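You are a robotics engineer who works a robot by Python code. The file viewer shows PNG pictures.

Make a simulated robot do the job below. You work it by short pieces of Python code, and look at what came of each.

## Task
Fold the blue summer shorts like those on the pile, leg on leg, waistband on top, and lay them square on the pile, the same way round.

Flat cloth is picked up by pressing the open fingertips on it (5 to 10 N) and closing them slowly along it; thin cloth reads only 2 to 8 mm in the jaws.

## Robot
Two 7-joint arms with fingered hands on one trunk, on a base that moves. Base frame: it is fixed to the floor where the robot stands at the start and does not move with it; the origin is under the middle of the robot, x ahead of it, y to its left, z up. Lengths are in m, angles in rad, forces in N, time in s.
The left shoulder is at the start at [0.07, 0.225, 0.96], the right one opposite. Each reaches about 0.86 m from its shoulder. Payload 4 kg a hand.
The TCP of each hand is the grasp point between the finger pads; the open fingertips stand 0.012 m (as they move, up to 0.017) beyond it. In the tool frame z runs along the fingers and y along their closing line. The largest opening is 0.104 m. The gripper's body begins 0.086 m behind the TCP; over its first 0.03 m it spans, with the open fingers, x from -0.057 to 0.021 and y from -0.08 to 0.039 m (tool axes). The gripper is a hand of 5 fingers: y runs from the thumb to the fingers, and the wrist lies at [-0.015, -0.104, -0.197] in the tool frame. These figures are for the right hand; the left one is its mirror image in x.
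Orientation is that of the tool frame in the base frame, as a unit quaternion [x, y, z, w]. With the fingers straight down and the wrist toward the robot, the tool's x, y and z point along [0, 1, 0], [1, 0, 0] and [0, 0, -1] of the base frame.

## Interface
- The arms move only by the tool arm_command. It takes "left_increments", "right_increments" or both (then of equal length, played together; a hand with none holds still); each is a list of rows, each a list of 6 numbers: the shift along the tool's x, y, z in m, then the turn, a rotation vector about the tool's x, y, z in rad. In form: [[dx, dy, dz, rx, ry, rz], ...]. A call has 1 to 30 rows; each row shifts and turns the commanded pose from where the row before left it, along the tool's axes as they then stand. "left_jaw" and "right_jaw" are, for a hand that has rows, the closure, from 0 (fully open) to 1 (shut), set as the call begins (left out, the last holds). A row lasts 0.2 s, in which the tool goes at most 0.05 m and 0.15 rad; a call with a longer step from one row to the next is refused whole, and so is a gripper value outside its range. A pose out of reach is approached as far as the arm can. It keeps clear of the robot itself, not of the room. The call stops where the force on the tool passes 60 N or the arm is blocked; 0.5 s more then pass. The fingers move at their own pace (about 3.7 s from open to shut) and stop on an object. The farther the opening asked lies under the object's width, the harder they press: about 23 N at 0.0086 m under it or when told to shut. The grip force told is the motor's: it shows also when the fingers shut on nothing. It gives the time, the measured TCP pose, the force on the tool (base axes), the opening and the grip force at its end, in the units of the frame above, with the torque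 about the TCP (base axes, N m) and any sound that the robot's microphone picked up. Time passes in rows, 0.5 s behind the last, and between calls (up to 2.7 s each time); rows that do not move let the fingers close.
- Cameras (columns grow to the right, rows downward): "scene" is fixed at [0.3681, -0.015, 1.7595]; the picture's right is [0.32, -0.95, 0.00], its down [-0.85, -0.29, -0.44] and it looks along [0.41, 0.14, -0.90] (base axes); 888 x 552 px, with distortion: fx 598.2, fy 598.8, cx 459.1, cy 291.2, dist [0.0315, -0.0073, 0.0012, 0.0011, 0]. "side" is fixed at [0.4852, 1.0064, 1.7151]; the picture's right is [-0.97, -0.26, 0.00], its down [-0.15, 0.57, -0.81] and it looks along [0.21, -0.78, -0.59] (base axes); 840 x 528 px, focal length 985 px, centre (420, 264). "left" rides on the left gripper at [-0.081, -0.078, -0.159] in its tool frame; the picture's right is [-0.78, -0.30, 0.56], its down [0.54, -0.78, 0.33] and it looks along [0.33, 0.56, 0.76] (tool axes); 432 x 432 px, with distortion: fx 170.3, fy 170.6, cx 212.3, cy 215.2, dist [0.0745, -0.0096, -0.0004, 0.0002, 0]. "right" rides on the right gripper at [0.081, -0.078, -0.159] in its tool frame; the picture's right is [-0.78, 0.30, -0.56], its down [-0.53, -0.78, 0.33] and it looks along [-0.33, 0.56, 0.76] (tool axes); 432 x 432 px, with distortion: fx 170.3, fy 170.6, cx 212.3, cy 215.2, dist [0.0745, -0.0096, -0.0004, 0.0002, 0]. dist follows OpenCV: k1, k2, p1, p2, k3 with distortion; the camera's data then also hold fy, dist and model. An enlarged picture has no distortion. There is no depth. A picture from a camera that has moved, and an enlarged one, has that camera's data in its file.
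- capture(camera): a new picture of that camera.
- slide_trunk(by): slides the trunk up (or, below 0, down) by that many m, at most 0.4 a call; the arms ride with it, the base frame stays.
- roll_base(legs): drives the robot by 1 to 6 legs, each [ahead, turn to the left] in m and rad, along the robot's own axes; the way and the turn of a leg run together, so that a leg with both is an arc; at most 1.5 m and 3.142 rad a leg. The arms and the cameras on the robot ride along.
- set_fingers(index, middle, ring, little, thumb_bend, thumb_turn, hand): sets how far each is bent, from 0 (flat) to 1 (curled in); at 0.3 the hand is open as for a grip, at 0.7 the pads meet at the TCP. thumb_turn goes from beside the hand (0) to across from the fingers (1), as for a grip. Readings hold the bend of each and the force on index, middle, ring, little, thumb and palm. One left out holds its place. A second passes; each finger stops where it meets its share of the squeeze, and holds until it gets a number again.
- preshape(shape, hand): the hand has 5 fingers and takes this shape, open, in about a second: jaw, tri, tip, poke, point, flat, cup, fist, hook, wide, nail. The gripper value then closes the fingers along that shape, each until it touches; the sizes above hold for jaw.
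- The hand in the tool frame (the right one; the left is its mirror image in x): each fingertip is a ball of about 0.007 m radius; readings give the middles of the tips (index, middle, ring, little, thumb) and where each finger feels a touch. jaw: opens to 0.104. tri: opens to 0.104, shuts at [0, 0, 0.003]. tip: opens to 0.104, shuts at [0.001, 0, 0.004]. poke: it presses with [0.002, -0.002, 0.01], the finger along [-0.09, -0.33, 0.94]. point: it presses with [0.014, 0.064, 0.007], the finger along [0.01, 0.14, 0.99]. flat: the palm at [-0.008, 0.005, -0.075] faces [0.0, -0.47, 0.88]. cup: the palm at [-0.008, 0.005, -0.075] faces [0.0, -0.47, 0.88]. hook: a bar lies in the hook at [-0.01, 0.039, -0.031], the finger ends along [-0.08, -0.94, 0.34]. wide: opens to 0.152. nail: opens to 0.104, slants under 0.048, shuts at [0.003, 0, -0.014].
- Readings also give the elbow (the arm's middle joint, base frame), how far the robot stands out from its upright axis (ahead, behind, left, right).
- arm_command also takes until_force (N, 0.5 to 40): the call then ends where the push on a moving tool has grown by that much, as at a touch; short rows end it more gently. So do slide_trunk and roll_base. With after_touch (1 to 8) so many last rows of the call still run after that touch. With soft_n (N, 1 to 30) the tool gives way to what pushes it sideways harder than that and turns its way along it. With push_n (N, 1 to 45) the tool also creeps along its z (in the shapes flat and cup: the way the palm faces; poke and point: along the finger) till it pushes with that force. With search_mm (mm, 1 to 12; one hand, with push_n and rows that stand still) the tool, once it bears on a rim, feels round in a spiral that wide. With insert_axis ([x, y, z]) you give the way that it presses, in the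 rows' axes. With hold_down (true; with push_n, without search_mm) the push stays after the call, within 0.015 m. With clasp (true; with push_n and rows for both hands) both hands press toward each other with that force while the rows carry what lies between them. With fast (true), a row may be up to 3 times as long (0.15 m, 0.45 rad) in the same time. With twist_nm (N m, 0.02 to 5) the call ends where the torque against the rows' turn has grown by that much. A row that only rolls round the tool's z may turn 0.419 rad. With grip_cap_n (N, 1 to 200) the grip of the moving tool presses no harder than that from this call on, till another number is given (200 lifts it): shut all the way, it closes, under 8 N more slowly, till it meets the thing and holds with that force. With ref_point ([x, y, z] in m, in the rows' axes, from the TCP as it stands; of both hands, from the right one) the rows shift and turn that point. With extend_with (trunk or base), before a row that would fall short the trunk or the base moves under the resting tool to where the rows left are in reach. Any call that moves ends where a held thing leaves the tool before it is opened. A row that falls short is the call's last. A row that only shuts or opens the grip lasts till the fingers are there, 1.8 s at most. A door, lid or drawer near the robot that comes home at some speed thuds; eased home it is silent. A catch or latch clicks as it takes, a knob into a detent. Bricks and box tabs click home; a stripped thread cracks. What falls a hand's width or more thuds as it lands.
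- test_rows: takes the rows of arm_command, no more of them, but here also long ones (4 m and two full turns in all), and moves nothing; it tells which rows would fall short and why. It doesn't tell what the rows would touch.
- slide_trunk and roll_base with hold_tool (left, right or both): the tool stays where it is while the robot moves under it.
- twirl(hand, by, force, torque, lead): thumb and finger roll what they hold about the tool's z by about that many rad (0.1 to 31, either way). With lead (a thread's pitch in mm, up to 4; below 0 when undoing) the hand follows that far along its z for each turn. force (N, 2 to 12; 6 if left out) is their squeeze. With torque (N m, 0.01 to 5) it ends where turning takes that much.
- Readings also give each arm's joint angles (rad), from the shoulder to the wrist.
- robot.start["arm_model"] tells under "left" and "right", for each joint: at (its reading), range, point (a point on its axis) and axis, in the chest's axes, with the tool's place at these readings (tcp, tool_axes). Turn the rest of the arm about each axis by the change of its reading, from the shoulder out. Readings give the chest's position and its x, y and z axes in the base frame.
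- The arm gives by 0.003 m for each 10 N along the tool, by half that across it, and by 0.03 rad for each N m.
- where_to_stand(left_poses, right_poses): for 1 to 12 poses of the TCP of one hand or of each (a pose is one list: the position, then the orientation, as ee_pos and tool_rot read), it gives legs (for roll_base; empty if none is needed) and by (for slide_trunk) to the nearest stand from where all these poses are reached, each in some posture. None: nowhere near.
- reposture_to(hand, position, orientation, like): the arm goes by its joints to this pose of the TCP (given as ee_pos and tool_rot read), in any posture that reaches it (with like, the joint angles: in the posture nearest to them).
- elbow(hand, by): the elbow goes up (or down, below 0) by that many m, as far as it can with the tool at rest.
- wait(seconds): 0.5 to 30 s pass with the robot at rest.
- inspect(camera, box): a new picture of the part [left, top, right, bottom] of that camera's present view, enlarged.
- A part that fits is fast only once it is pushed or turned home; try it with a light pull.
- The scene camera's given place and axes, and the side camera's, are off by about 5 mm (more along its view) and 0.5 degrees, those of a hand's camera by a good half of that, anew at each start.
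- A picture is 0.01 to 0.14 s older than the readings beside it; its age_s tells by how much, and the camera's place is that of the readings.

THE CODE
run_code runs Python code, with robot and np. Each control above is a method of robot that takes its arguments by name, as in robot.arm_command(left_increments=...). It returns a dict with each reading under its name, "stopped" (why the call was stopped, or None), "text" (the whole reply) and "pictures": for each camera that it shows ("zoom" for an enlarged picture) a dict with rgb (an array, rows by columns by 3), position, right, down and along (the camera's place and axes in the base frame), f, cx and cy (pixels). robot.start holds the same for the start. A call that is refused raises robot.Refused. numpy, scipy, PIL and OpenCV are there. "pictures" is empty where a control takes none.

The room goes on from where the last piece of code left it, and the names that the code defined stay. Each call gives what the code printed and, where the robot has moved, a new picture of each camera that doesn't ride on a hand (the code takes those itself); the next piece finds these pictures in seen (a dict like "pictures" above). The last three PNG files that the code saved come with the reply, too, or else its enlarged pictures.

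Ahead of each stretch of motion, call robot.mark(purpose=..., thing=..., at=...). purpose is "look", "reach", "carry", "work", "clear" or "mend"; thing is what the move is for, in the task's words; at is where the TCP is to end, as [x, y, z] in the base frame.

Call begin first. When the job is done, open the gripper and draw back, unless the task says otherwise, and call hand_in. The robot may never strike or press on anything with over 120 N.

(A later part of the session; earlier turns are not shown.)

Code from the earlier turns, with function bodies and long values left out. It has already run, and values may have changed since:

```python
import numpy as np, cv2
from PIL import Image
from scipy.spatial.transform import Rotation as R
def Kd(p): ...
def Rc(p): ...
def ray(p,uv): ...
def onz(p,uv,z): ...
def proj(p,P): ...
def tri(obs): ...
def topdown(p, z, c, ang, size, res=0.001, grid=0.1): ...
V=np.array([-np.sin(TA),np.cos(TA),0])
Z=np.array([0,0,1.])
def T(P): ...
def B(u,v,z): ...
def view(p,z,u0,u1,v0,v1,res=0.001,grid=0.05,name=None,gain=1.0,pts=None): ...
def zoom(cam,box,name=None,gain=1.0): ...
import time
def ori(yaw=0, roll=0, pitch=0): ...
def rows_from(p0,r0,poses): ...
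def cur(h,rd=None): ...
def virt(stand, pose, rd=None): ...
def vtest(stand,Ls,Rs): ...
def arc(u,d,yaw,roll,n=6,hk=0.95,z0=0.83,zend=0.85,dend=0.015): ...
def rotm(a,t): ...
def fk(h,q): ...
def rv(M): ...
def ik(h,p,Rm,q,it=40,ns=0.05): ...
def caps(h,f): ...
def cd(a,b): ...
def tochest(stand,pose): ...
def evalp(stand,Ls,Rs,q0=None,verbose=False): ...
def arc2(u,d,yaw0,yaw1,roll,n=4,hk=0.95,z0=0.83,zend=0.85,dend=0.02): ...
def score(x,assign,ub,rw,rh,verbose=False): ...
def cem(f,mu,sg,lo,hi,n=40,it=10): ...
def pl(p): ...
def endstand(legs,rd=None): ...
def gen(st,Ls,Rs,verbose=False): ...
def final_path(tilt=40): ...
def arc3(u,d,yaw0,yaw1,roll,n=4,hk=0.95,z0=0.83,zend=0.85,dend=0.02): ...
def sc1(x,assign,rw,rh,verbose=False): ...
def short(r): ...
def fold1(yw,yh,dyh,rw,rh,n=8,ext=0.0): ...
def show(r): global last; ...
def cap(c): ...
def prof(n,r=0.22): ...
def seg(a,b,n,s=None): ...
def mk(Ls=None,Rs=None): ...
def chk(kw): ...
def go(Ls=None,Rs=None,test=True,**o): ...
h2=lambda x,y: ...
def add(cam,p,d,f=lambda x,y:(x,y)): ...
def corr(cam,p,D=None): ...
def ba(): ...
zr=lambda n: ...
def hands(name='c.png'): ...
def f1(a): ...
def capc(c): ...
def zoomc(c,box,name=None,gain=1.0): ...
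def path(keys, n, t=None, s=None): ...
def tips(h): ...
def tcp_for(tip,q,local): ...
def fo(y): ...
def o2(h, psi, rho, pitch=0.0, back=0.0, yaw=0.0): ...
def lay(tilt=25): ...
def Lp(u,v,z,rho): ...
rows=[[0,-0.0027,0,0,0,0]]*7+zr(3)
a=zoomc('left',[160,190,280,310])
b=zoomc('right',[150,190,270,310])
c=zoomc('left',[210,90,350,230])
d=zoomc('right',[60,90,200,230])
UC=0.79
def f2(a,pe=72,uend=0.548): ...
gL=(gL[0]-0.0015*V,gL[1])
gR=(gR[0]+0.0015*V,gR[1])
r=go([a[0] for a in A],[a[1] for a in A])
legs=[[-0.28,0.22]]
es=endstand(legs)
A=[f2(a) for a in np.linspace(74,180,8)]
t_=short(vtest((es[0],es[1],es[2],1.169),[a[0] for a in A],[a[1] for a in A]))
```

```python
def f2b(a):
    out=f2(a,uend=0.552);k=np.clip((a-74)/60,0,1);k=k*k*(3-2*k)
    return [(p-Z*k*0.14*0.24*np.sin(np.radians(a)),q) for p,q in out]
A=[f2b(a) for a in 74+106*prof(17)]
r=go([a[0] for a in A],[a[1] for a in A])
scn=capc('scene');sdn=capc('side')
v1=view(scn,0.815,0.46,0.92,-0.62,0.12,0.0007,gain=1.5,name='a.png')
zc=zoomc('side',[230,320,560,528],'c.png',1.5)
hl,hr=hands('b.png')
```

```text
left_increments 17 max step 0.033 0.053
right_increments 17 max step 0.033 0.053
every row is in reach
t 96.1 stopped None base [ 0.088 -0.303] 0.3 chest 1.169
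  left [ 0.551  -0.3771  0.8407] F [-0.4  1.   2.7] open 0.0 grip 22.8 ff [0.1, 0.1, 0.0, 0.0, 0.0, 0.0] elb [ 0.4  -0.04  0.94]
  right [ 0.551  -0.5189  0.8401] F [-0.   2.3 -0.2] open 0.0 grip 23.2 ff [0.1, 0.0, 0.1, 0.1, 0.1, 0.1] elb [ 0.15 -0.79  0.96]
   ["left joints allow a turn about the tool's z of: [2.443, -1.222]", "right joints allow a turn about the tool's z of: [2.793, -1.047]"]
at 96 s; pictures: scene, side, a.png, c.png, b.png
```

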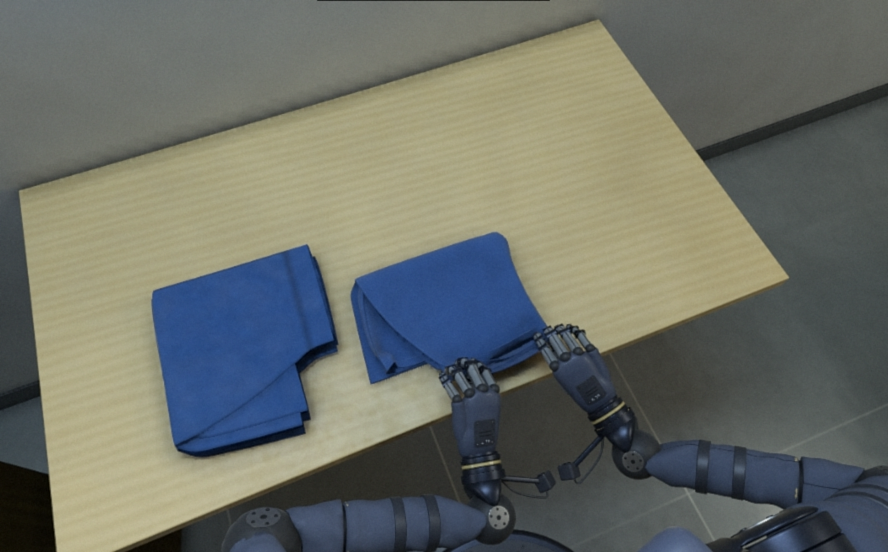

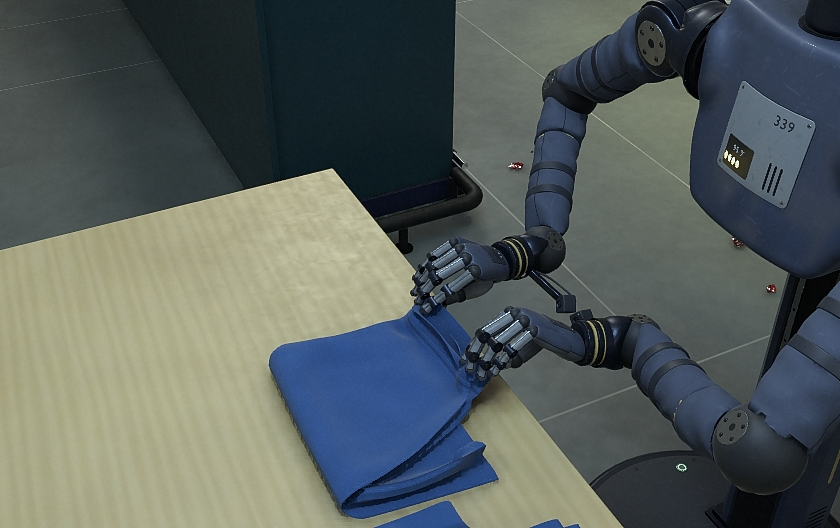

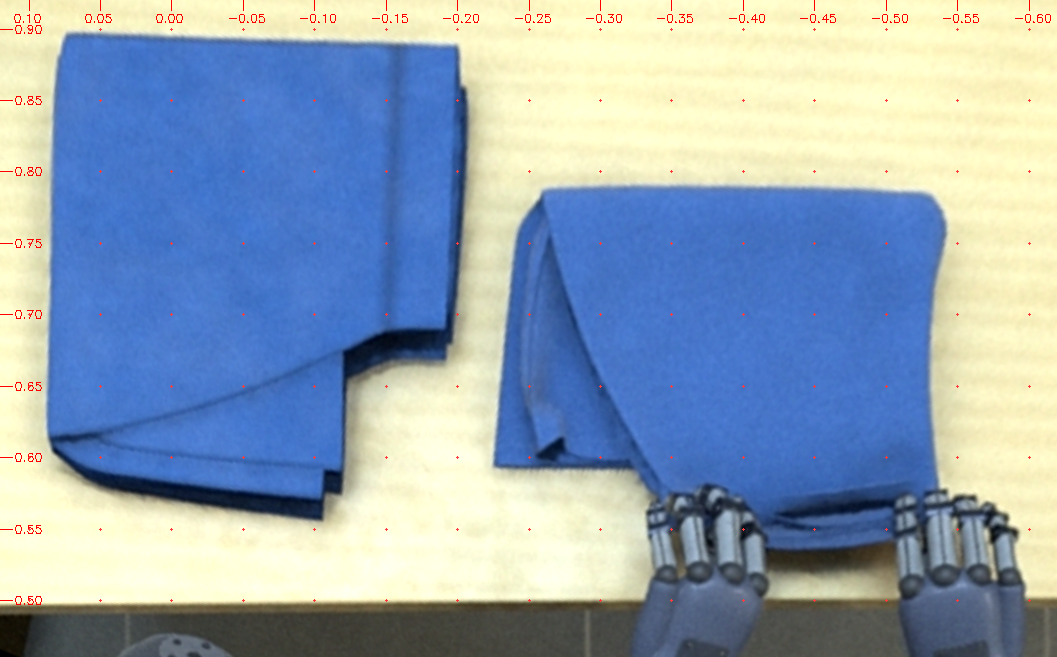

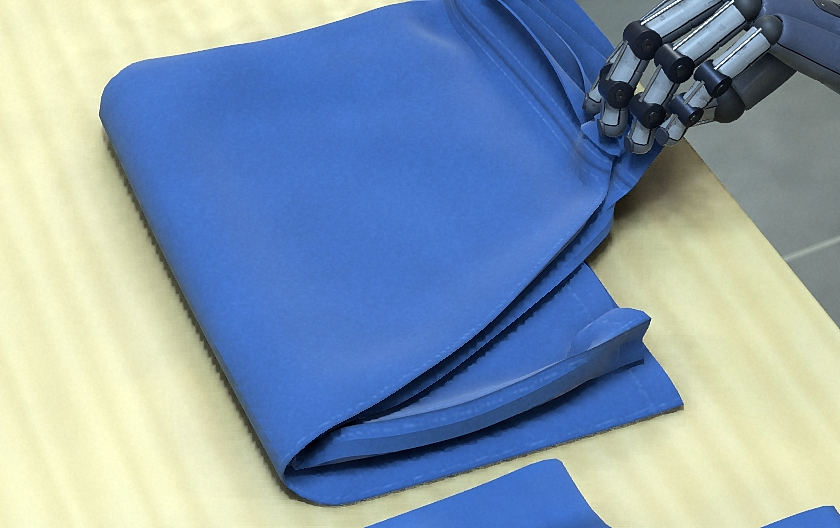

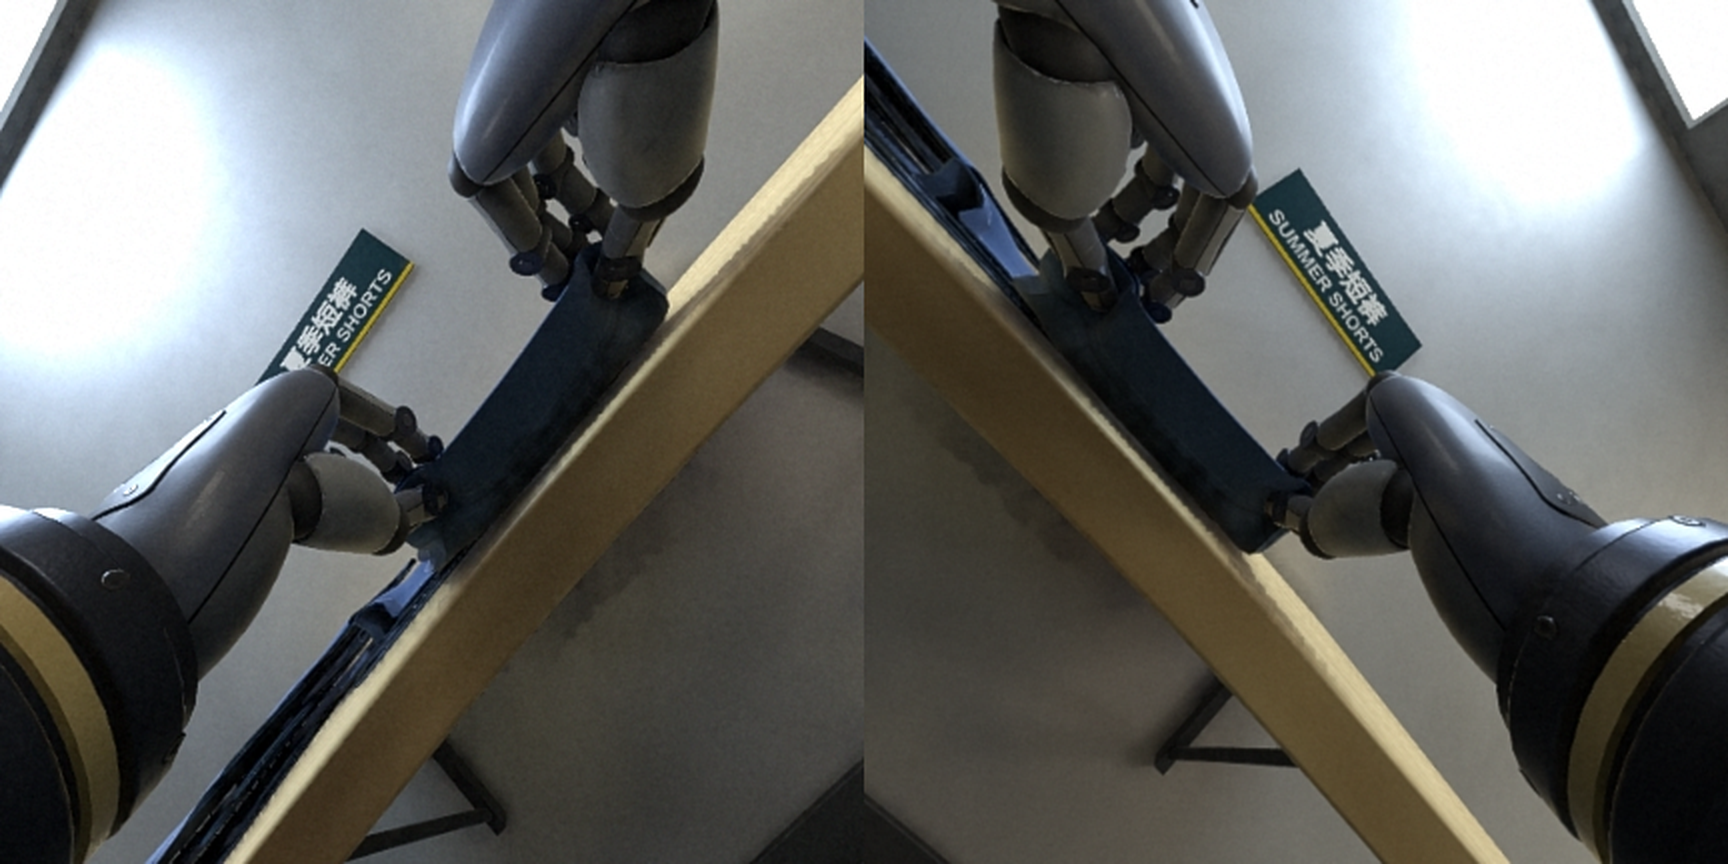

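```python
def sh(h,du,dv,dz,dp=0):
    p,q=cur(h);return (p+B(du,dv,dz),R.from_rotvec(-V*np.radians(dp))*q)
r=go(seg(cur('left'),sh('left',-0.017,0,-0.008),4),seg(cur('right'),sh('right',-0.017,-0.002,-0.008),4))
print(tips('left').round(4),tips('right').round(4))
robot.mark(purpose='clear',thing='blue summer shorts: waistband',at=B(0.48,-0.45,0.825).tolist())
def rel(h): 
    k=[cur(h),sh(h,-0.002,0,0),sh(h,-0.02,0,-0.006),sh(h,-0.05,0,-0.008)]
    return path(k,9,[0,0.35,0.65,1],np.linspace(0,1,10)[1:])
r=go(rel('left'),rel('right'),left_jaw=0.83,right_jaw=0.83)
scn=capc('scene');sdn=capc('side')
v1=view(scn,0.815,0.46,0.92,-0.62,0.12,0.0007,gain=1.5,name='a.png')
zc=zoomc('side',[250,280,570,528],'c.png',1.5)
```

```text
left_increments 4 max step 0.006 0.0
right_increments 4 max step 0.006 0.0
every row is in reach
t 97.3 stopped None base [ 0.088 -0.303] 0.3 chest 1.1686
  left [ 0.535  -0.3775  0.8325] F [-0.2  0.1  2.6] open 0.0 grip 22.9 ff [0.1, 0.0, 0.1, 0.1, 0.0, 0.1] elb [ 0.37 -0.03  0.92]
  right [ 0.5345 -0.5213  0.8323] F [ 1.8  3.  -1.4] open 0.0 grip 22.7 ff [0.0, 0.0, 0.1, 0.0, 0.0, 0.0] elb [ 0.14 -0.79  0.97]
   ["left joints allow a turn about the tool's z of: [2.793, -1.047]", "right joints allow a turn about the tool's z of: [2.967, -1.047]"]
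[[ 0.5413 -0.3941  0.8326]
 [ 0.5437 -0.3708  0.84  ]
 [ 0.5389 -0.3514  0.8419]
 [ 0.5312 -0.3385  0.8547]
 [ 0.5349 -0.3787  0.8259]] [[ 0.542  -0.5124  0.8345]
 [ 0.5406 -0.5313  0.8363]
 [ 0.5397 -0.5471  0.8411]
 [ 0.5304 -0.5609  0.8522]
 [ 0.5342 -0.5221  0.8271]]
left_increments 9 max step 0.011 0.0
right_increments 9 max step 0.011 0.0
every row is in reach
t 100.2 stopped None base [ 0.088 -0.303] 0.3 chest 1.1693
  left [ 0.4839 -0.3771  0.8248] F [0.2 1.5 3.5] open 0.0172 grip 0.1 ff [0.0, 0.0, 0.0, 0.0, 0.1, 0.0] elb [ 0.33 -0.03  0.89]
  right [ 0.4845 -0.5211  0.8244] F [0.7 1.5 0.3] open 0.0168 grip 0.0 ff [0.0, 0.0, 0.0, 0.0, 0.0, 0.1] elb [ 0.12 -0.8   0.98]
   ["left joints allow a turn about the tool's z of: [3.142, -1.047]", "right joints allow a turn about the tool's z of: [3.316, -1.222]"]
at 100 s; pictures: scene, side, a.png, c.png
```

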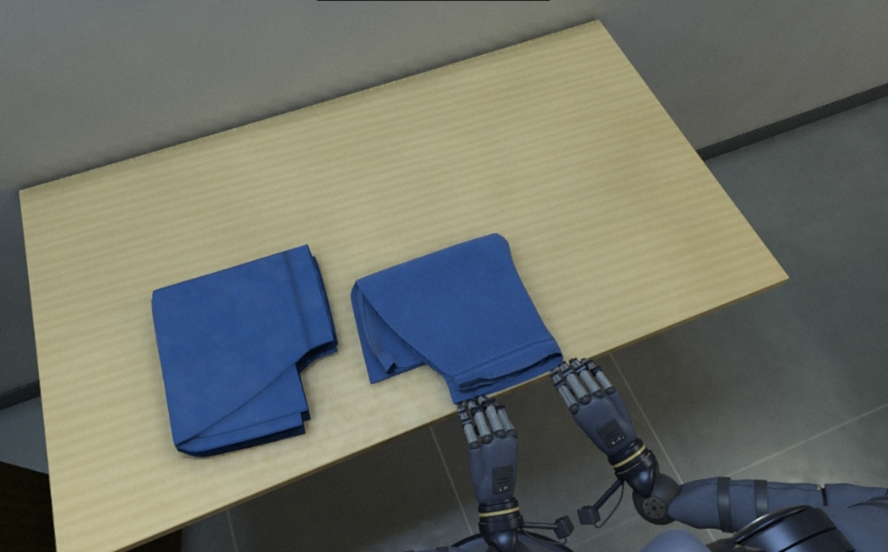

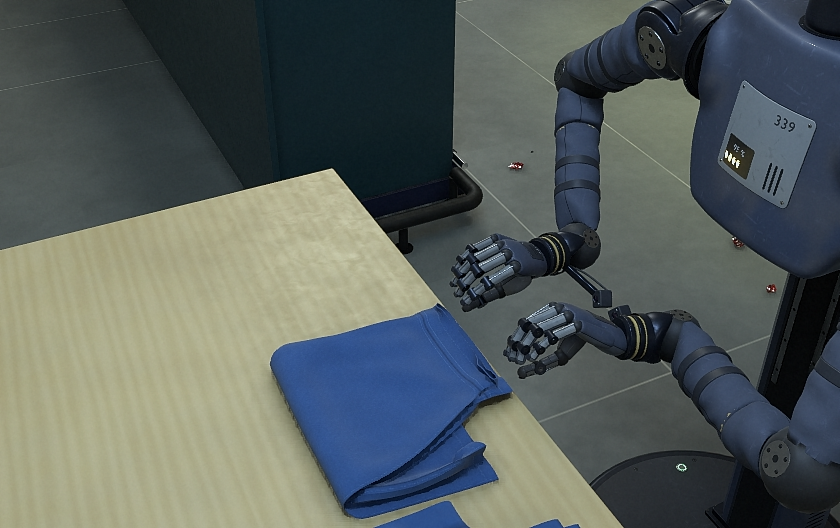

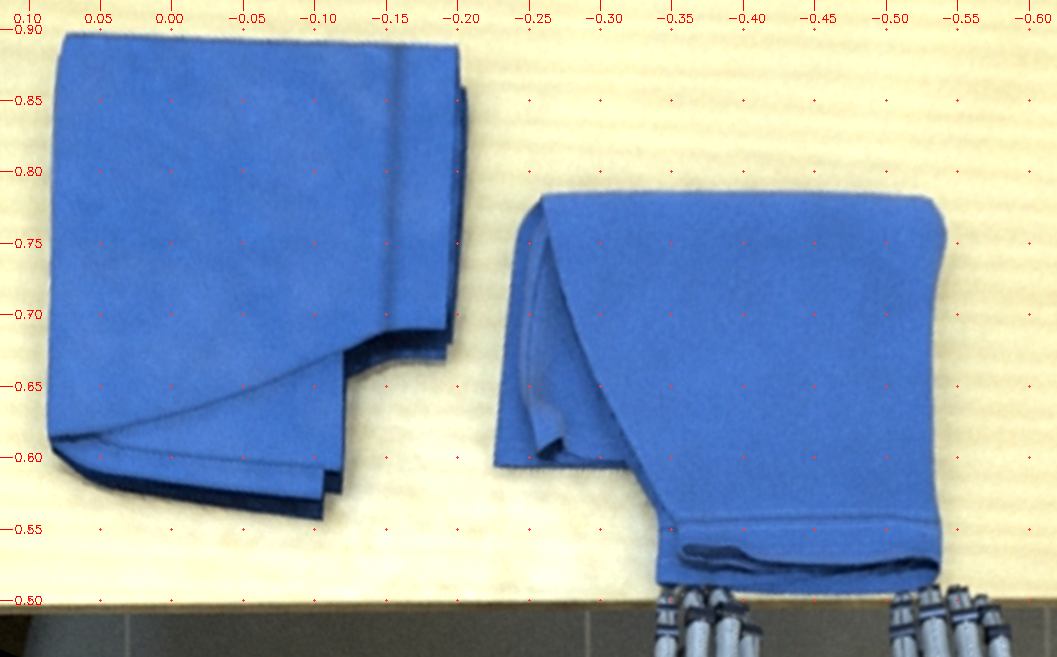

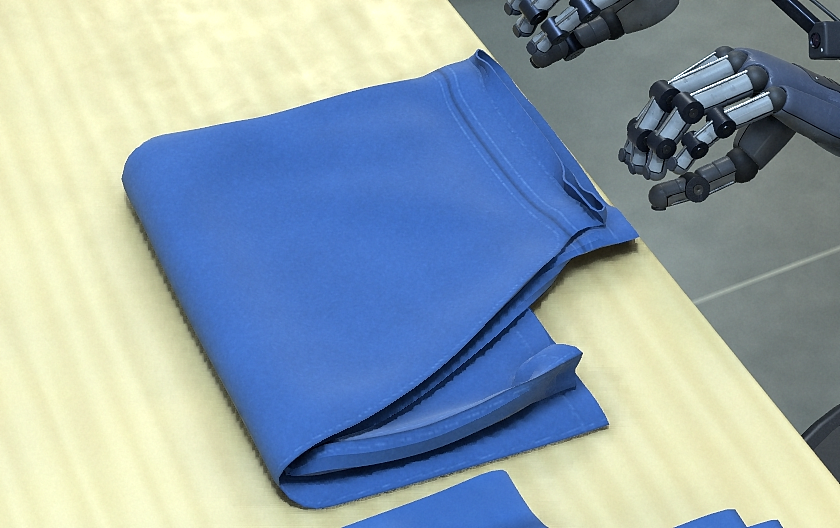

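```python
PSI,RHO,BK=7,3,10
def pair(cu,cv,z,yaw,tilt,half=0.1025):
    # crease centre, turn about vertical, tilt = hands lean over the crease (away from the hanging cloth)
    Ry=R.from_rotvec(Z*np.radians(yaw));c=B(cu,cv,z)
    return [(c+Ry.apply(V*half*s),o2(h,PSI,RHO,-tilt,BK,yaw)) for h,s in (('left',1),('right',-1))]
def seq(t0=5,t1=20):
    return [pair(0.77,-0.398,0.87,0,0),pair(0.745,-0.398,0.82,0,0),pair(0.72,-0.398,0.98,0,0),pair(0.70,-0.385,1.11,15,0),pair(0.72,-0.31,1.135,55,t0/2),pair(0.74,-0.24,1.12,90,t0),pair(0.74,-0.1,0.99,90,(t0+t1)/2),pair(0.74,0.045,0.87,90,t1),pair(0.74,0.075,0.93,90,t1)]
t=time.time()
for t0 in (5,18):
    Sq=seq(t0);Ls=[s[0] for s in Sq];Rs=[s[1] for s in Sq]
    b=cem(lambda x:gen(tuple(x),Ls,Rs),[0.3,-0.28,25,1.169],[0.05,0.07,12,0.0001],[0.1,-0.8,-10,1.169],[0.42,0.1,95,1.169],n=24,it=7)
    print('one stand',t0,b[0].round(3),b[1].round(3),time.time()-t);gen(b[1],Ls,Rs,True)
    print(short(vtest(tuple(b[1]),Ls,Rs))[:500])
```

```text
one stand 5 0.111 [ 0.305 -0.202 21.326  1.169] 9.592317819595337
[0.001 0.   ] 0.09 0.178 [ 1.27 -0.29 -1.57  1.4   0.85 -1.39  1.24] [ 1.65  1.97 -1.96  2.28  1.07 -0.95  0.73]
[0.001 0.   ] 0.089 0.169 [ 1.08 -0.26 -1.57  1.44  0.66 -1.42  1.24] [ 1.45  1.94 -2.02  2.28  0.84 -0.75  0.91]
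[0.001 0.002] 0.091 0.134 [ 1.67 -0.27 -1.58  1.62  1.21 -1.41  1.46] [ 1.37  2.17 -1.36  2.45  1.46 -1.1   0.62]
[0.001 0.   ] 0.089 0.124 [ 2.25 -0.23 -1.56  1.66  1.74 -1.37  1.72] [ 1.39  2.01 -0.85  2.28  1.89 -1.47  0.37]
[0. 0.] 0.089 0.107 [ 2.42 -0.22 -1.57  1.67  2.04 -1.58  2.32] [ 1.55  1.34 -0.94  1.95  1.88 -1.71  0.01]
[0.002 0.   ] 0.076 0.11 [ 2.64 -0.31 -1.8   1.59  2.44 -1.49  2.67] [ 1.71  0.9  -1.25  1.64  1.94 -1.68 -0.45]
[0.001 0.   ] 0.087 0.119 [ 2.63 -0.15 -2.26  2.1   2.32 -0.82  2.61] [ 1.58  0.51 -1.46  1.46  1.72 -1.47 -0.33]
[0. 0.] 0.077 0.196 [ 1.34  0.76 -1.6   2.2   1.19 -1.58  2.57] [ 1.42 -0.11 -1.55  0.67  1.59 -1.41 -0.52]
[0.    0.002] 0.069 0.199 [ 1.49  0.85 -1.54  2.22  1.36 -1.62  2.48] [ 1.53 -0.25 -1.53  0.46  1.65 -1.5  -0.59]
left hand would fall short: row 1 (row 1: the arm would meet the robot's body; short by 0.009 m and 0.07 rad; another posture of the arm reaches the last pose; with exten
one stand 18 0.055 [ 0.308 -0.186 18.894  1.169] 19.834344625473022
[0.001 0.   ] 0.09 0.179 [ 1.27 -0.29 -1.57  1.4   0.84 -1.41  1.28] [ 1.64  1.93 -1.95  2.24  1.1  -0.93  0.68]
[0.001 0.   ] 0.089 0.169 [ 1.08 -0.27 -1.57  1.44  0.65 -1.43  1.27] [ 1.43  1.9  -2.    2.25  0.89 -0.73  0.86]
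[0.001 0.002] 0.09 0.134 [ 1.67 -0.27 -1.58  1.62  1.2  -1.43  1.5 ] [ 1.38  2.13 -1.36  2.42  1.47 -1.1   0.58]
[0.001 0.   ] 0.089 0.124 [ 2.26 -0.24 -1.56  1.65  1.75 -1.39  1.75] [ 1.4   1.97 -0.87  2.24  1.88 -1.48  0.33]
[0. 0.] 0.088 0.117 [ 2.36 -0.19 -1.55  1.66  2.06 -1.56  2.35] [ 1.91  1.28 -1.38  1.87  1.93 -1.72 -0.03]
[0.001 0.   ] 0.072 0.11 [ 2.65 -0.19 -1.85  1.71  2.52 -1.26  2.68] [ 1.97  0.77 -1.62  1.56  2.01 -1.7  -0.48]
[0.001 0.   ] 0.085 0.121 [ 2.62 -0.08 -2.28  2.16  2.33 -0.72  2.62] [ 1.72  0.42 -1.67  1.4   1.84 -1.45 -0.36]
[0. 0.] 0.079 0.183 [ 1.16  0.76 -1.42  2.25  1.12 -1.71  2.59] [ 1.46 -0.11 -1.66  0.71  1.7  -1.37 -0.52]
[0.    0.002] 0.07 0.19 [ 1.43  0.87 -1.48  2.27  1.35 -1.67  2.55] [ 1.53 -0.24 -1.54  0.52  1.65 -1.5  -0.57]
left hand would fall short: row 1 (row 1: the arm would meet the robot's body; short by 0.024 m and 0.175 rad; another posture of the arm reaches the last pose; with exte
at 100 s; pictures: scene, side
```

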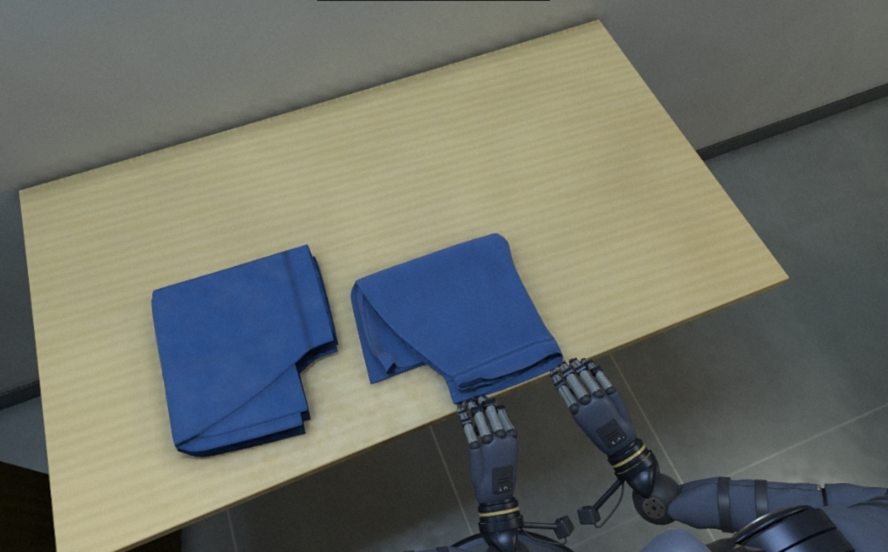

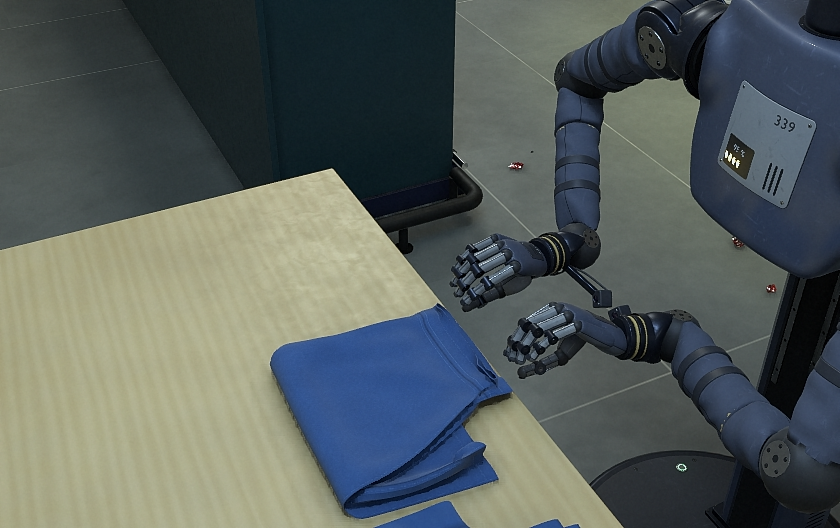

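```python
def seq2(t0=12,t1=25):
    return [pair(0.67,-0.385,1.125,25,0),pair(0.71,-0.31,1.135,60,t0/2),pair(0.74,-0.24,1.12,90,t0),pair(0.74,-0.17,1.055,90,t0+3),pair(0.74,-0.1,0.99,90,(t0+t1)/2),pair(0.74,-0.02,0.925,90,t1-2),pair(0.74,0.05,0.87,90,t1),pair(0.74,0.09,0.89,90,t1),pair(0.72,0.09,0.97,90,t1)]
Sq=seq2();Ls=[s[0] for s in Sq];Rs=[s[1] for s in Sq]
first=[pair(0.62,-0.41,0.93,0,-35),pair(0.775,-0.398,0.87,0,0),pair(0.775,-0.398,0.82,0,0),pair(0.745,-0.398,0.82,0,0),pair(0.70,-0.398,0.98,0,0),pair(0.67,-0.385,1.125,25,0)]
print('pick',short(robot.test_rows(**mk([s[0] for s in first],[s[1] for s in first]))))
for legs in ([[0.27,0.45]],[[0.30,0.45]],[[0.27,0.6]],[[0.3,0.6]],[[0.26,0.15],[0,0.45]],[[0.29,0.15],[0,0.45]],[[0.27,0.3],[0,0.3]],[[0.29,0.0],[0,0.7]]):
    es=endstand(legs);st=(es[0],es[1],es[2],1.169)
    pre=[first[-1]]
    mid=(0.2,-0.29,es[2]/2,1.169)
    kwL=[virt((0.088,-0.303,0.3,1.169),first[0][0]),virt((0.088,-0.303,0.3,1.169),first[-1][0]),virt(mid,first[-1][0])]+[virt(st,p) for p in Ls]
    kwR=[virt((0.088,-0.303,0.3,1.169),first[0][1]),virt((0.088,-0.303,0.3,1.169),first[-1][1]),virt(mid,first[-1][1])]+[virt(st,p) for p in Rs]
    print(legs,es,round(gen(st,Ls,Rs),3),short(robot.test_rows(**mk(kwL,kwR)))[:330])
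```

```text
pick every row is in reach
[[0.27, 0.45]] (np.float64(0.349), np.float64(-0.242), np.float64(26.0)) 0.243 right hand would fall short: row 11, 12 (row 11: the arm would meet the robot's body; short by 0.014 m and 0.0 rad; another posture of the arm reaches the last pose; with
[[0.3, 0.45]] (np.float64(0.378), np.float64(-0.235), np.float64(26.0)) 0.108 left hand would fall short: row 4, 5 (row 4: the arm would meet the robot's body; short by 0.009 m and 0.017 rad; another posture of the arm reaches the last pose; with e
[[0.27, 0.6]] (np.float64(0.342), np.float64(-0.223), np.float64(34.6)) 0.058 left hand would fall short: row 4, 5, 6 (row 4: the arm would meet the robot's body; short by 0.048 m and 0.07 rad; another posture of the arm reaches the last pose; with
[[0.3, 0.6]] (np.float64(0.37), np.float64(-0.214), np.float64(34.6)) 0.121 left hand would fall short: row 4, 5, 6 (row 4: the arm would meet the robot's body; short by 0.047 m and 0.052 rad; another posture of the arm reaches the last pose; wit
[[0.26, 0.15], [0, 0.45]] (np.float64(0.347), np.float64(-0.282), np.float64(34.6)) 0.266 right hand would fall short: row 11 (row 11: the arm is stretched; short by 0.009 m and 0.0 rad; another posture of the arm reaches the last pose; with extend_with the ro
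[[0.29, 0.15], [0, 0.45]] (np.float64(0.377), np.float64(-0.28), np.float64(34.6)) 0.271 right hand would fall short: row 4, 5 (row 4: joint 4 at its end (1 is at the shoulder); short by 0.046 m and 0.052 rad; another posture of the arm reaches the last pose;
[[0.27, 0.3], [0, 0.3]] (np.float64(0.354), np.float64(-0.262), np.float64(34.6)) 0.05 every row is in reach
[[0.29, 0.0], [0, 0.7]] (np.float64(0.378), np.float64(-0.302), np.float64(40.4)) 10.621 left hand would fall short: row 4 (row 4: the arm would meet the robot's body; short by 0.011 m and 0.017 rad; another posture of the arm reaches the last pose; with exte | right hand would fall short: row 4, 5 (row 4: joint 4 at its end (1 is at the shoulder); short by 0.078 m and 0.087 rad; another posture of the arm reaches t
at 100 s; pictures: scene, side
```

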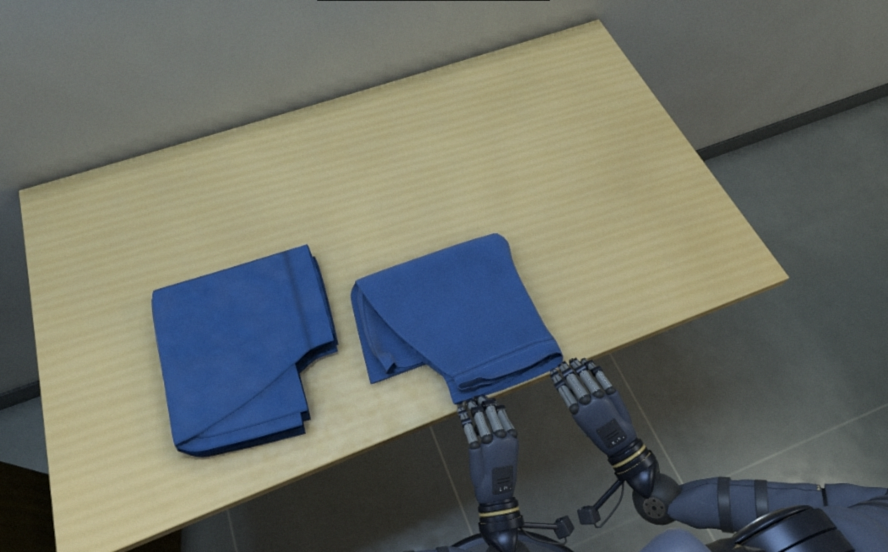

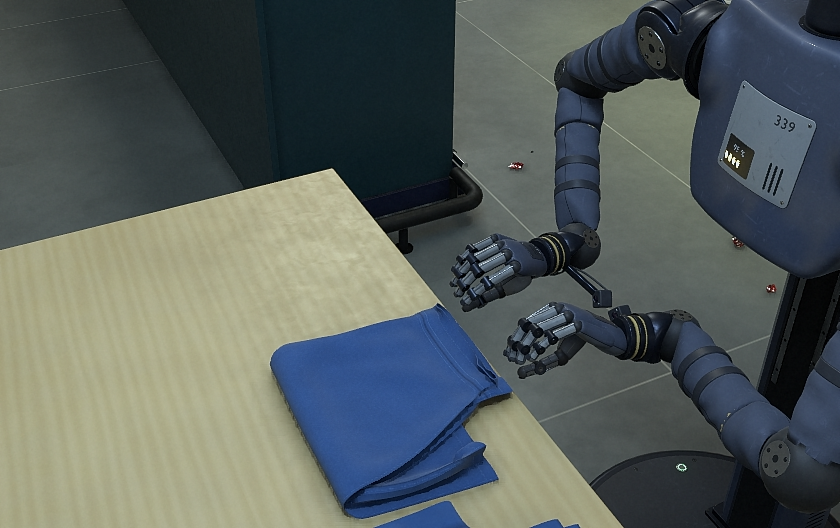

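```python
robot.mark(purpose='reach',thing='folded blue summer shorts: both ends of the cross fold',at=B(0.768,-0.398,0.82).tolist())
hv=pair(0.768,-0.398,0.862,0,0,half=0.099);md=pair(0.62,-0.415,0.915,0,-33,half=0.09)
Lk=[cur('left'),sh('left',0.015,0.005,0.06,-8),md[0],hv[0]];Rk=[cur('right'),sh('right',0.015,0.0,0.06,-8),md[1],hv[1]]
r=go(path(Lk,16),path(Rk,16),left_jaw=0.49,right_jaw=0.49)
print(tips('left').round(4),tips('right').round(4))
hl,hr=hands('a.png');hl=corr('left',hl);hr=corr('right',hr)
v1=view(hl,0.818,0.6,0.88,-0.6,-0.2,0.0005,gain=1.5);v2=view(hr,0.818,0.6,0.88,-0.6,-0.2,0.0005,gain=1.6)
Image.fromarray(np.hstack([v1,v2])).save('b.png')
```

```text
left_increments 16 max step 0.032 0.132
right_increments 16 max step 0.031 0.138
every row is in reach
t 103.9 stopped None base [ 0.088 -0.303] 0.3 chest 1.1683
  left [ 0.768  -0.2989  0.8618] F [ 1.2  0.4 -0.1] open 0.0528 grip 0.1 ff [0.0, 0.0, 0.0, 0.1, 0.0, 0.0] elb [ 0.46 -0.08  1.02]
  right [ 0.7678 -0.4966  0.862 ] F [0.1 1.1 2. ] open 0.0512 grip 0.0 ff [0.0, 0.0, 0.0, 0.0, 0.1, 0.0] elb [ 0.43 -0.66  1.02]
   ["left joints allow a turn about the tool's z of: [1.047, -0.873]", "right joints allow a turn about the tool's z of: [1.571, -1.047]"]
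[[ 0.7991 -0.3091  0.8521]
 [ 0.8007 -0.2919  0.8514]
 [ 0.8044 -0.2754  0.8534]
 [ 0.8095 -0.261   0.8657]
 [ 0.7341 -0.2946  0.8654]] [[ 0.7985 -0.4866  0.8521]
 [ 0.8004 -0.5033  0.8514]
 [ 0.8037 -0.5192  0.8537]
 [ 0.8103 -0.5355  0.8659]
 [ 0.733  -0.5003  0.8651]]
at 104 s; pictures: scene, side, a.png, b.png
```

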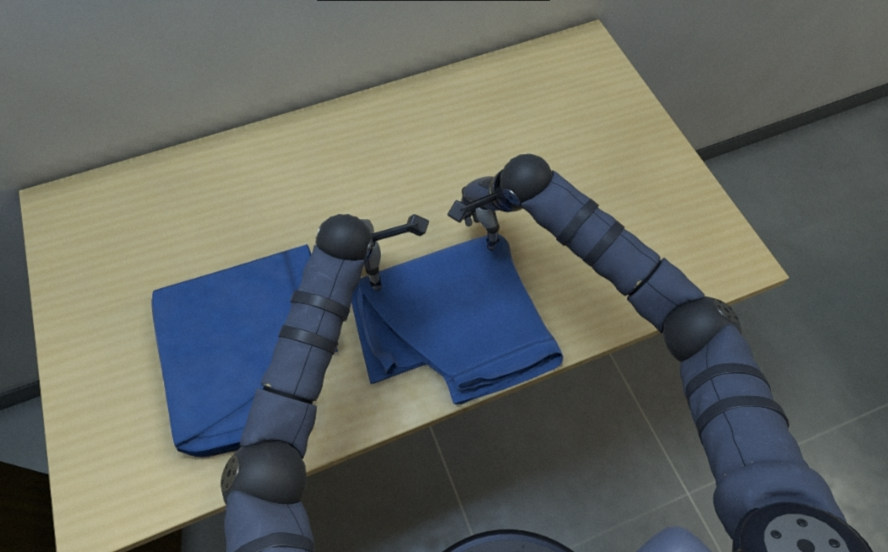

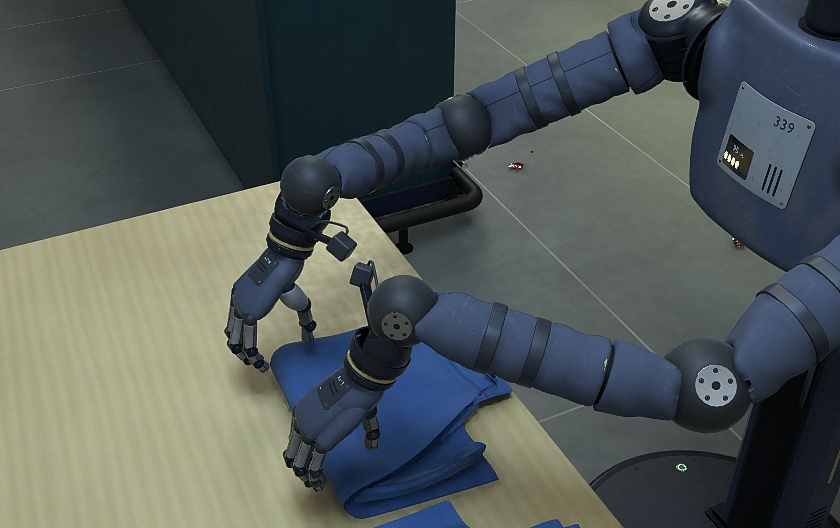

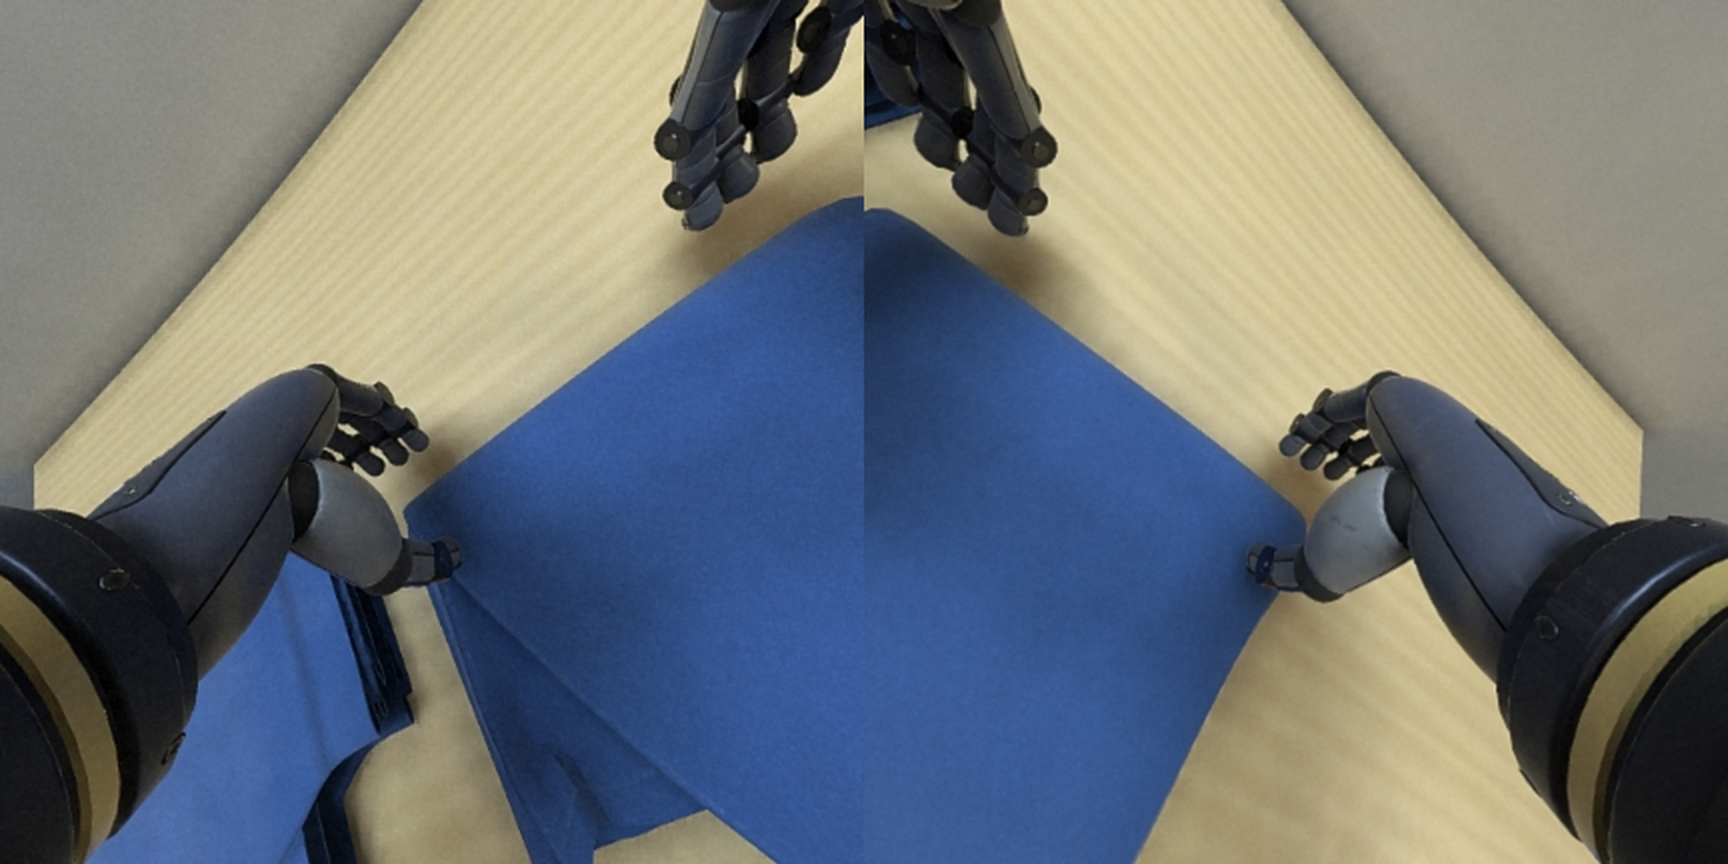

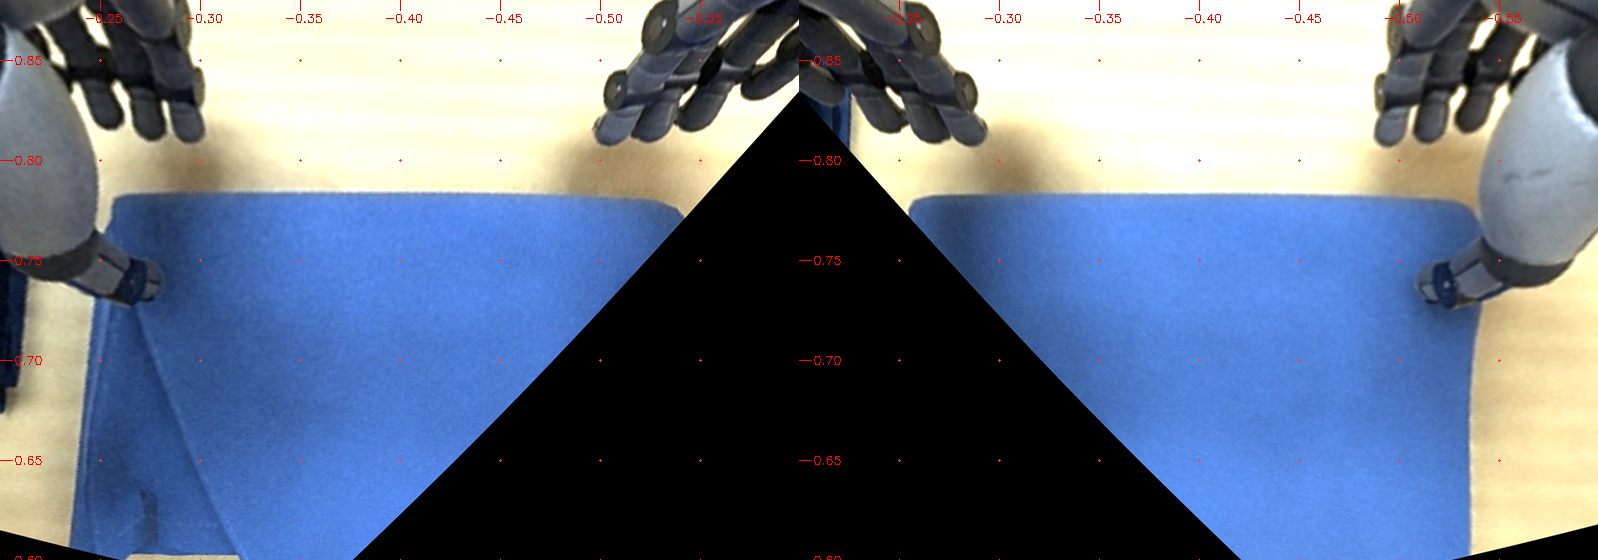

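```python
dn=pair(0.7675,-0.3955,0.8225,0,0,half=0.0965)
r=go(seg(cur('left'),dn[0],5),seg(cur('right'),dn[1],5))
r=show(robot.arm_command(left_increments=zr(7),right_increments=zr(7),push_n=7))
print(tips('left').round(4),tips('right').round(4))
hl,hr=hands('a.png')
zc=zoomc('side',[230,320,530,528],'c.png',1.5)
```

```text
left_increments 5 max step 0.01 0.002
right_increments 5 max step 0.01 0.001
every row is in reach
t 105.5 stopped None base [ 0.088 -0.303] 0.3 chest 1.1683
  left [ 0.7682 -0.299   0.8223] F [-0.7  0.3 -0.7] open 0.053 grip 0.1 ff [0.0, 0.0, 0.0, 0.0, 0.0, 0.1] elb [ 0.45 -0.09  1.01]
  right [ 0.7678 -0.4927  0.8226] F [-1.2  1.3 -0.1] open 0.0512 grip 0.0 ff [0.1, 0.1, 0.1, 0.0, 0.0, 0.1] elb [ 0.42 -0.65  1.01]
   ["left joints allow a turn about the tool's z of: [1.047, -0.873]", "right joints allow a turn about the tool's z of: [1.396, -1.047]"]
t 107.4 stopped None base [ 0.088 -0.303] 0.3 chest 1.1684
  left [ 0.7674 -0.2989  0.8161] F [-1.3  0.9  7.7] open 0.0528 grip 0.1 ff [4.9, 2.8, 0.1, 0.0, 0.0, 0.0] elb [ 0.45 -0.09  1.01]
  right [ 0.7663 -0.4919  0.8165] F [-0.4  0.8  5.6] open 0.0532 grip 0.0 ff [0.0, 4.2, 0.0, 0.1, 0.0, 0.1] elb [ 0.42 -0.65  1.  ]
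   ["left joints allow a turn about the tool's z of: [0.873, -0.873]", "right joints allow a turn about the tool's z of: [1.396, -1.047]"]
[[ 0.7986 -0.3094  0.8081]
 [ 0.8003 -0.2916  0.8064]
 [ 0.8038 -0.2751  0.8086]
 [ 0.8085 -0.2608  0.8211]
 [ 0.7329 -0.2952  0.819 ]] [[ 0.7971 -0.482   0.807 ]
 [ 0.7999 -0.4989  0.8077]
 [ 0.8023 -0.5146  0.8086]
 [ 0.8087 -0.5308  0.8209]
 [ 0.7315 -0.4955  0.8192]]
at 107 s; pictures: scene, side, a.png, c.png
```

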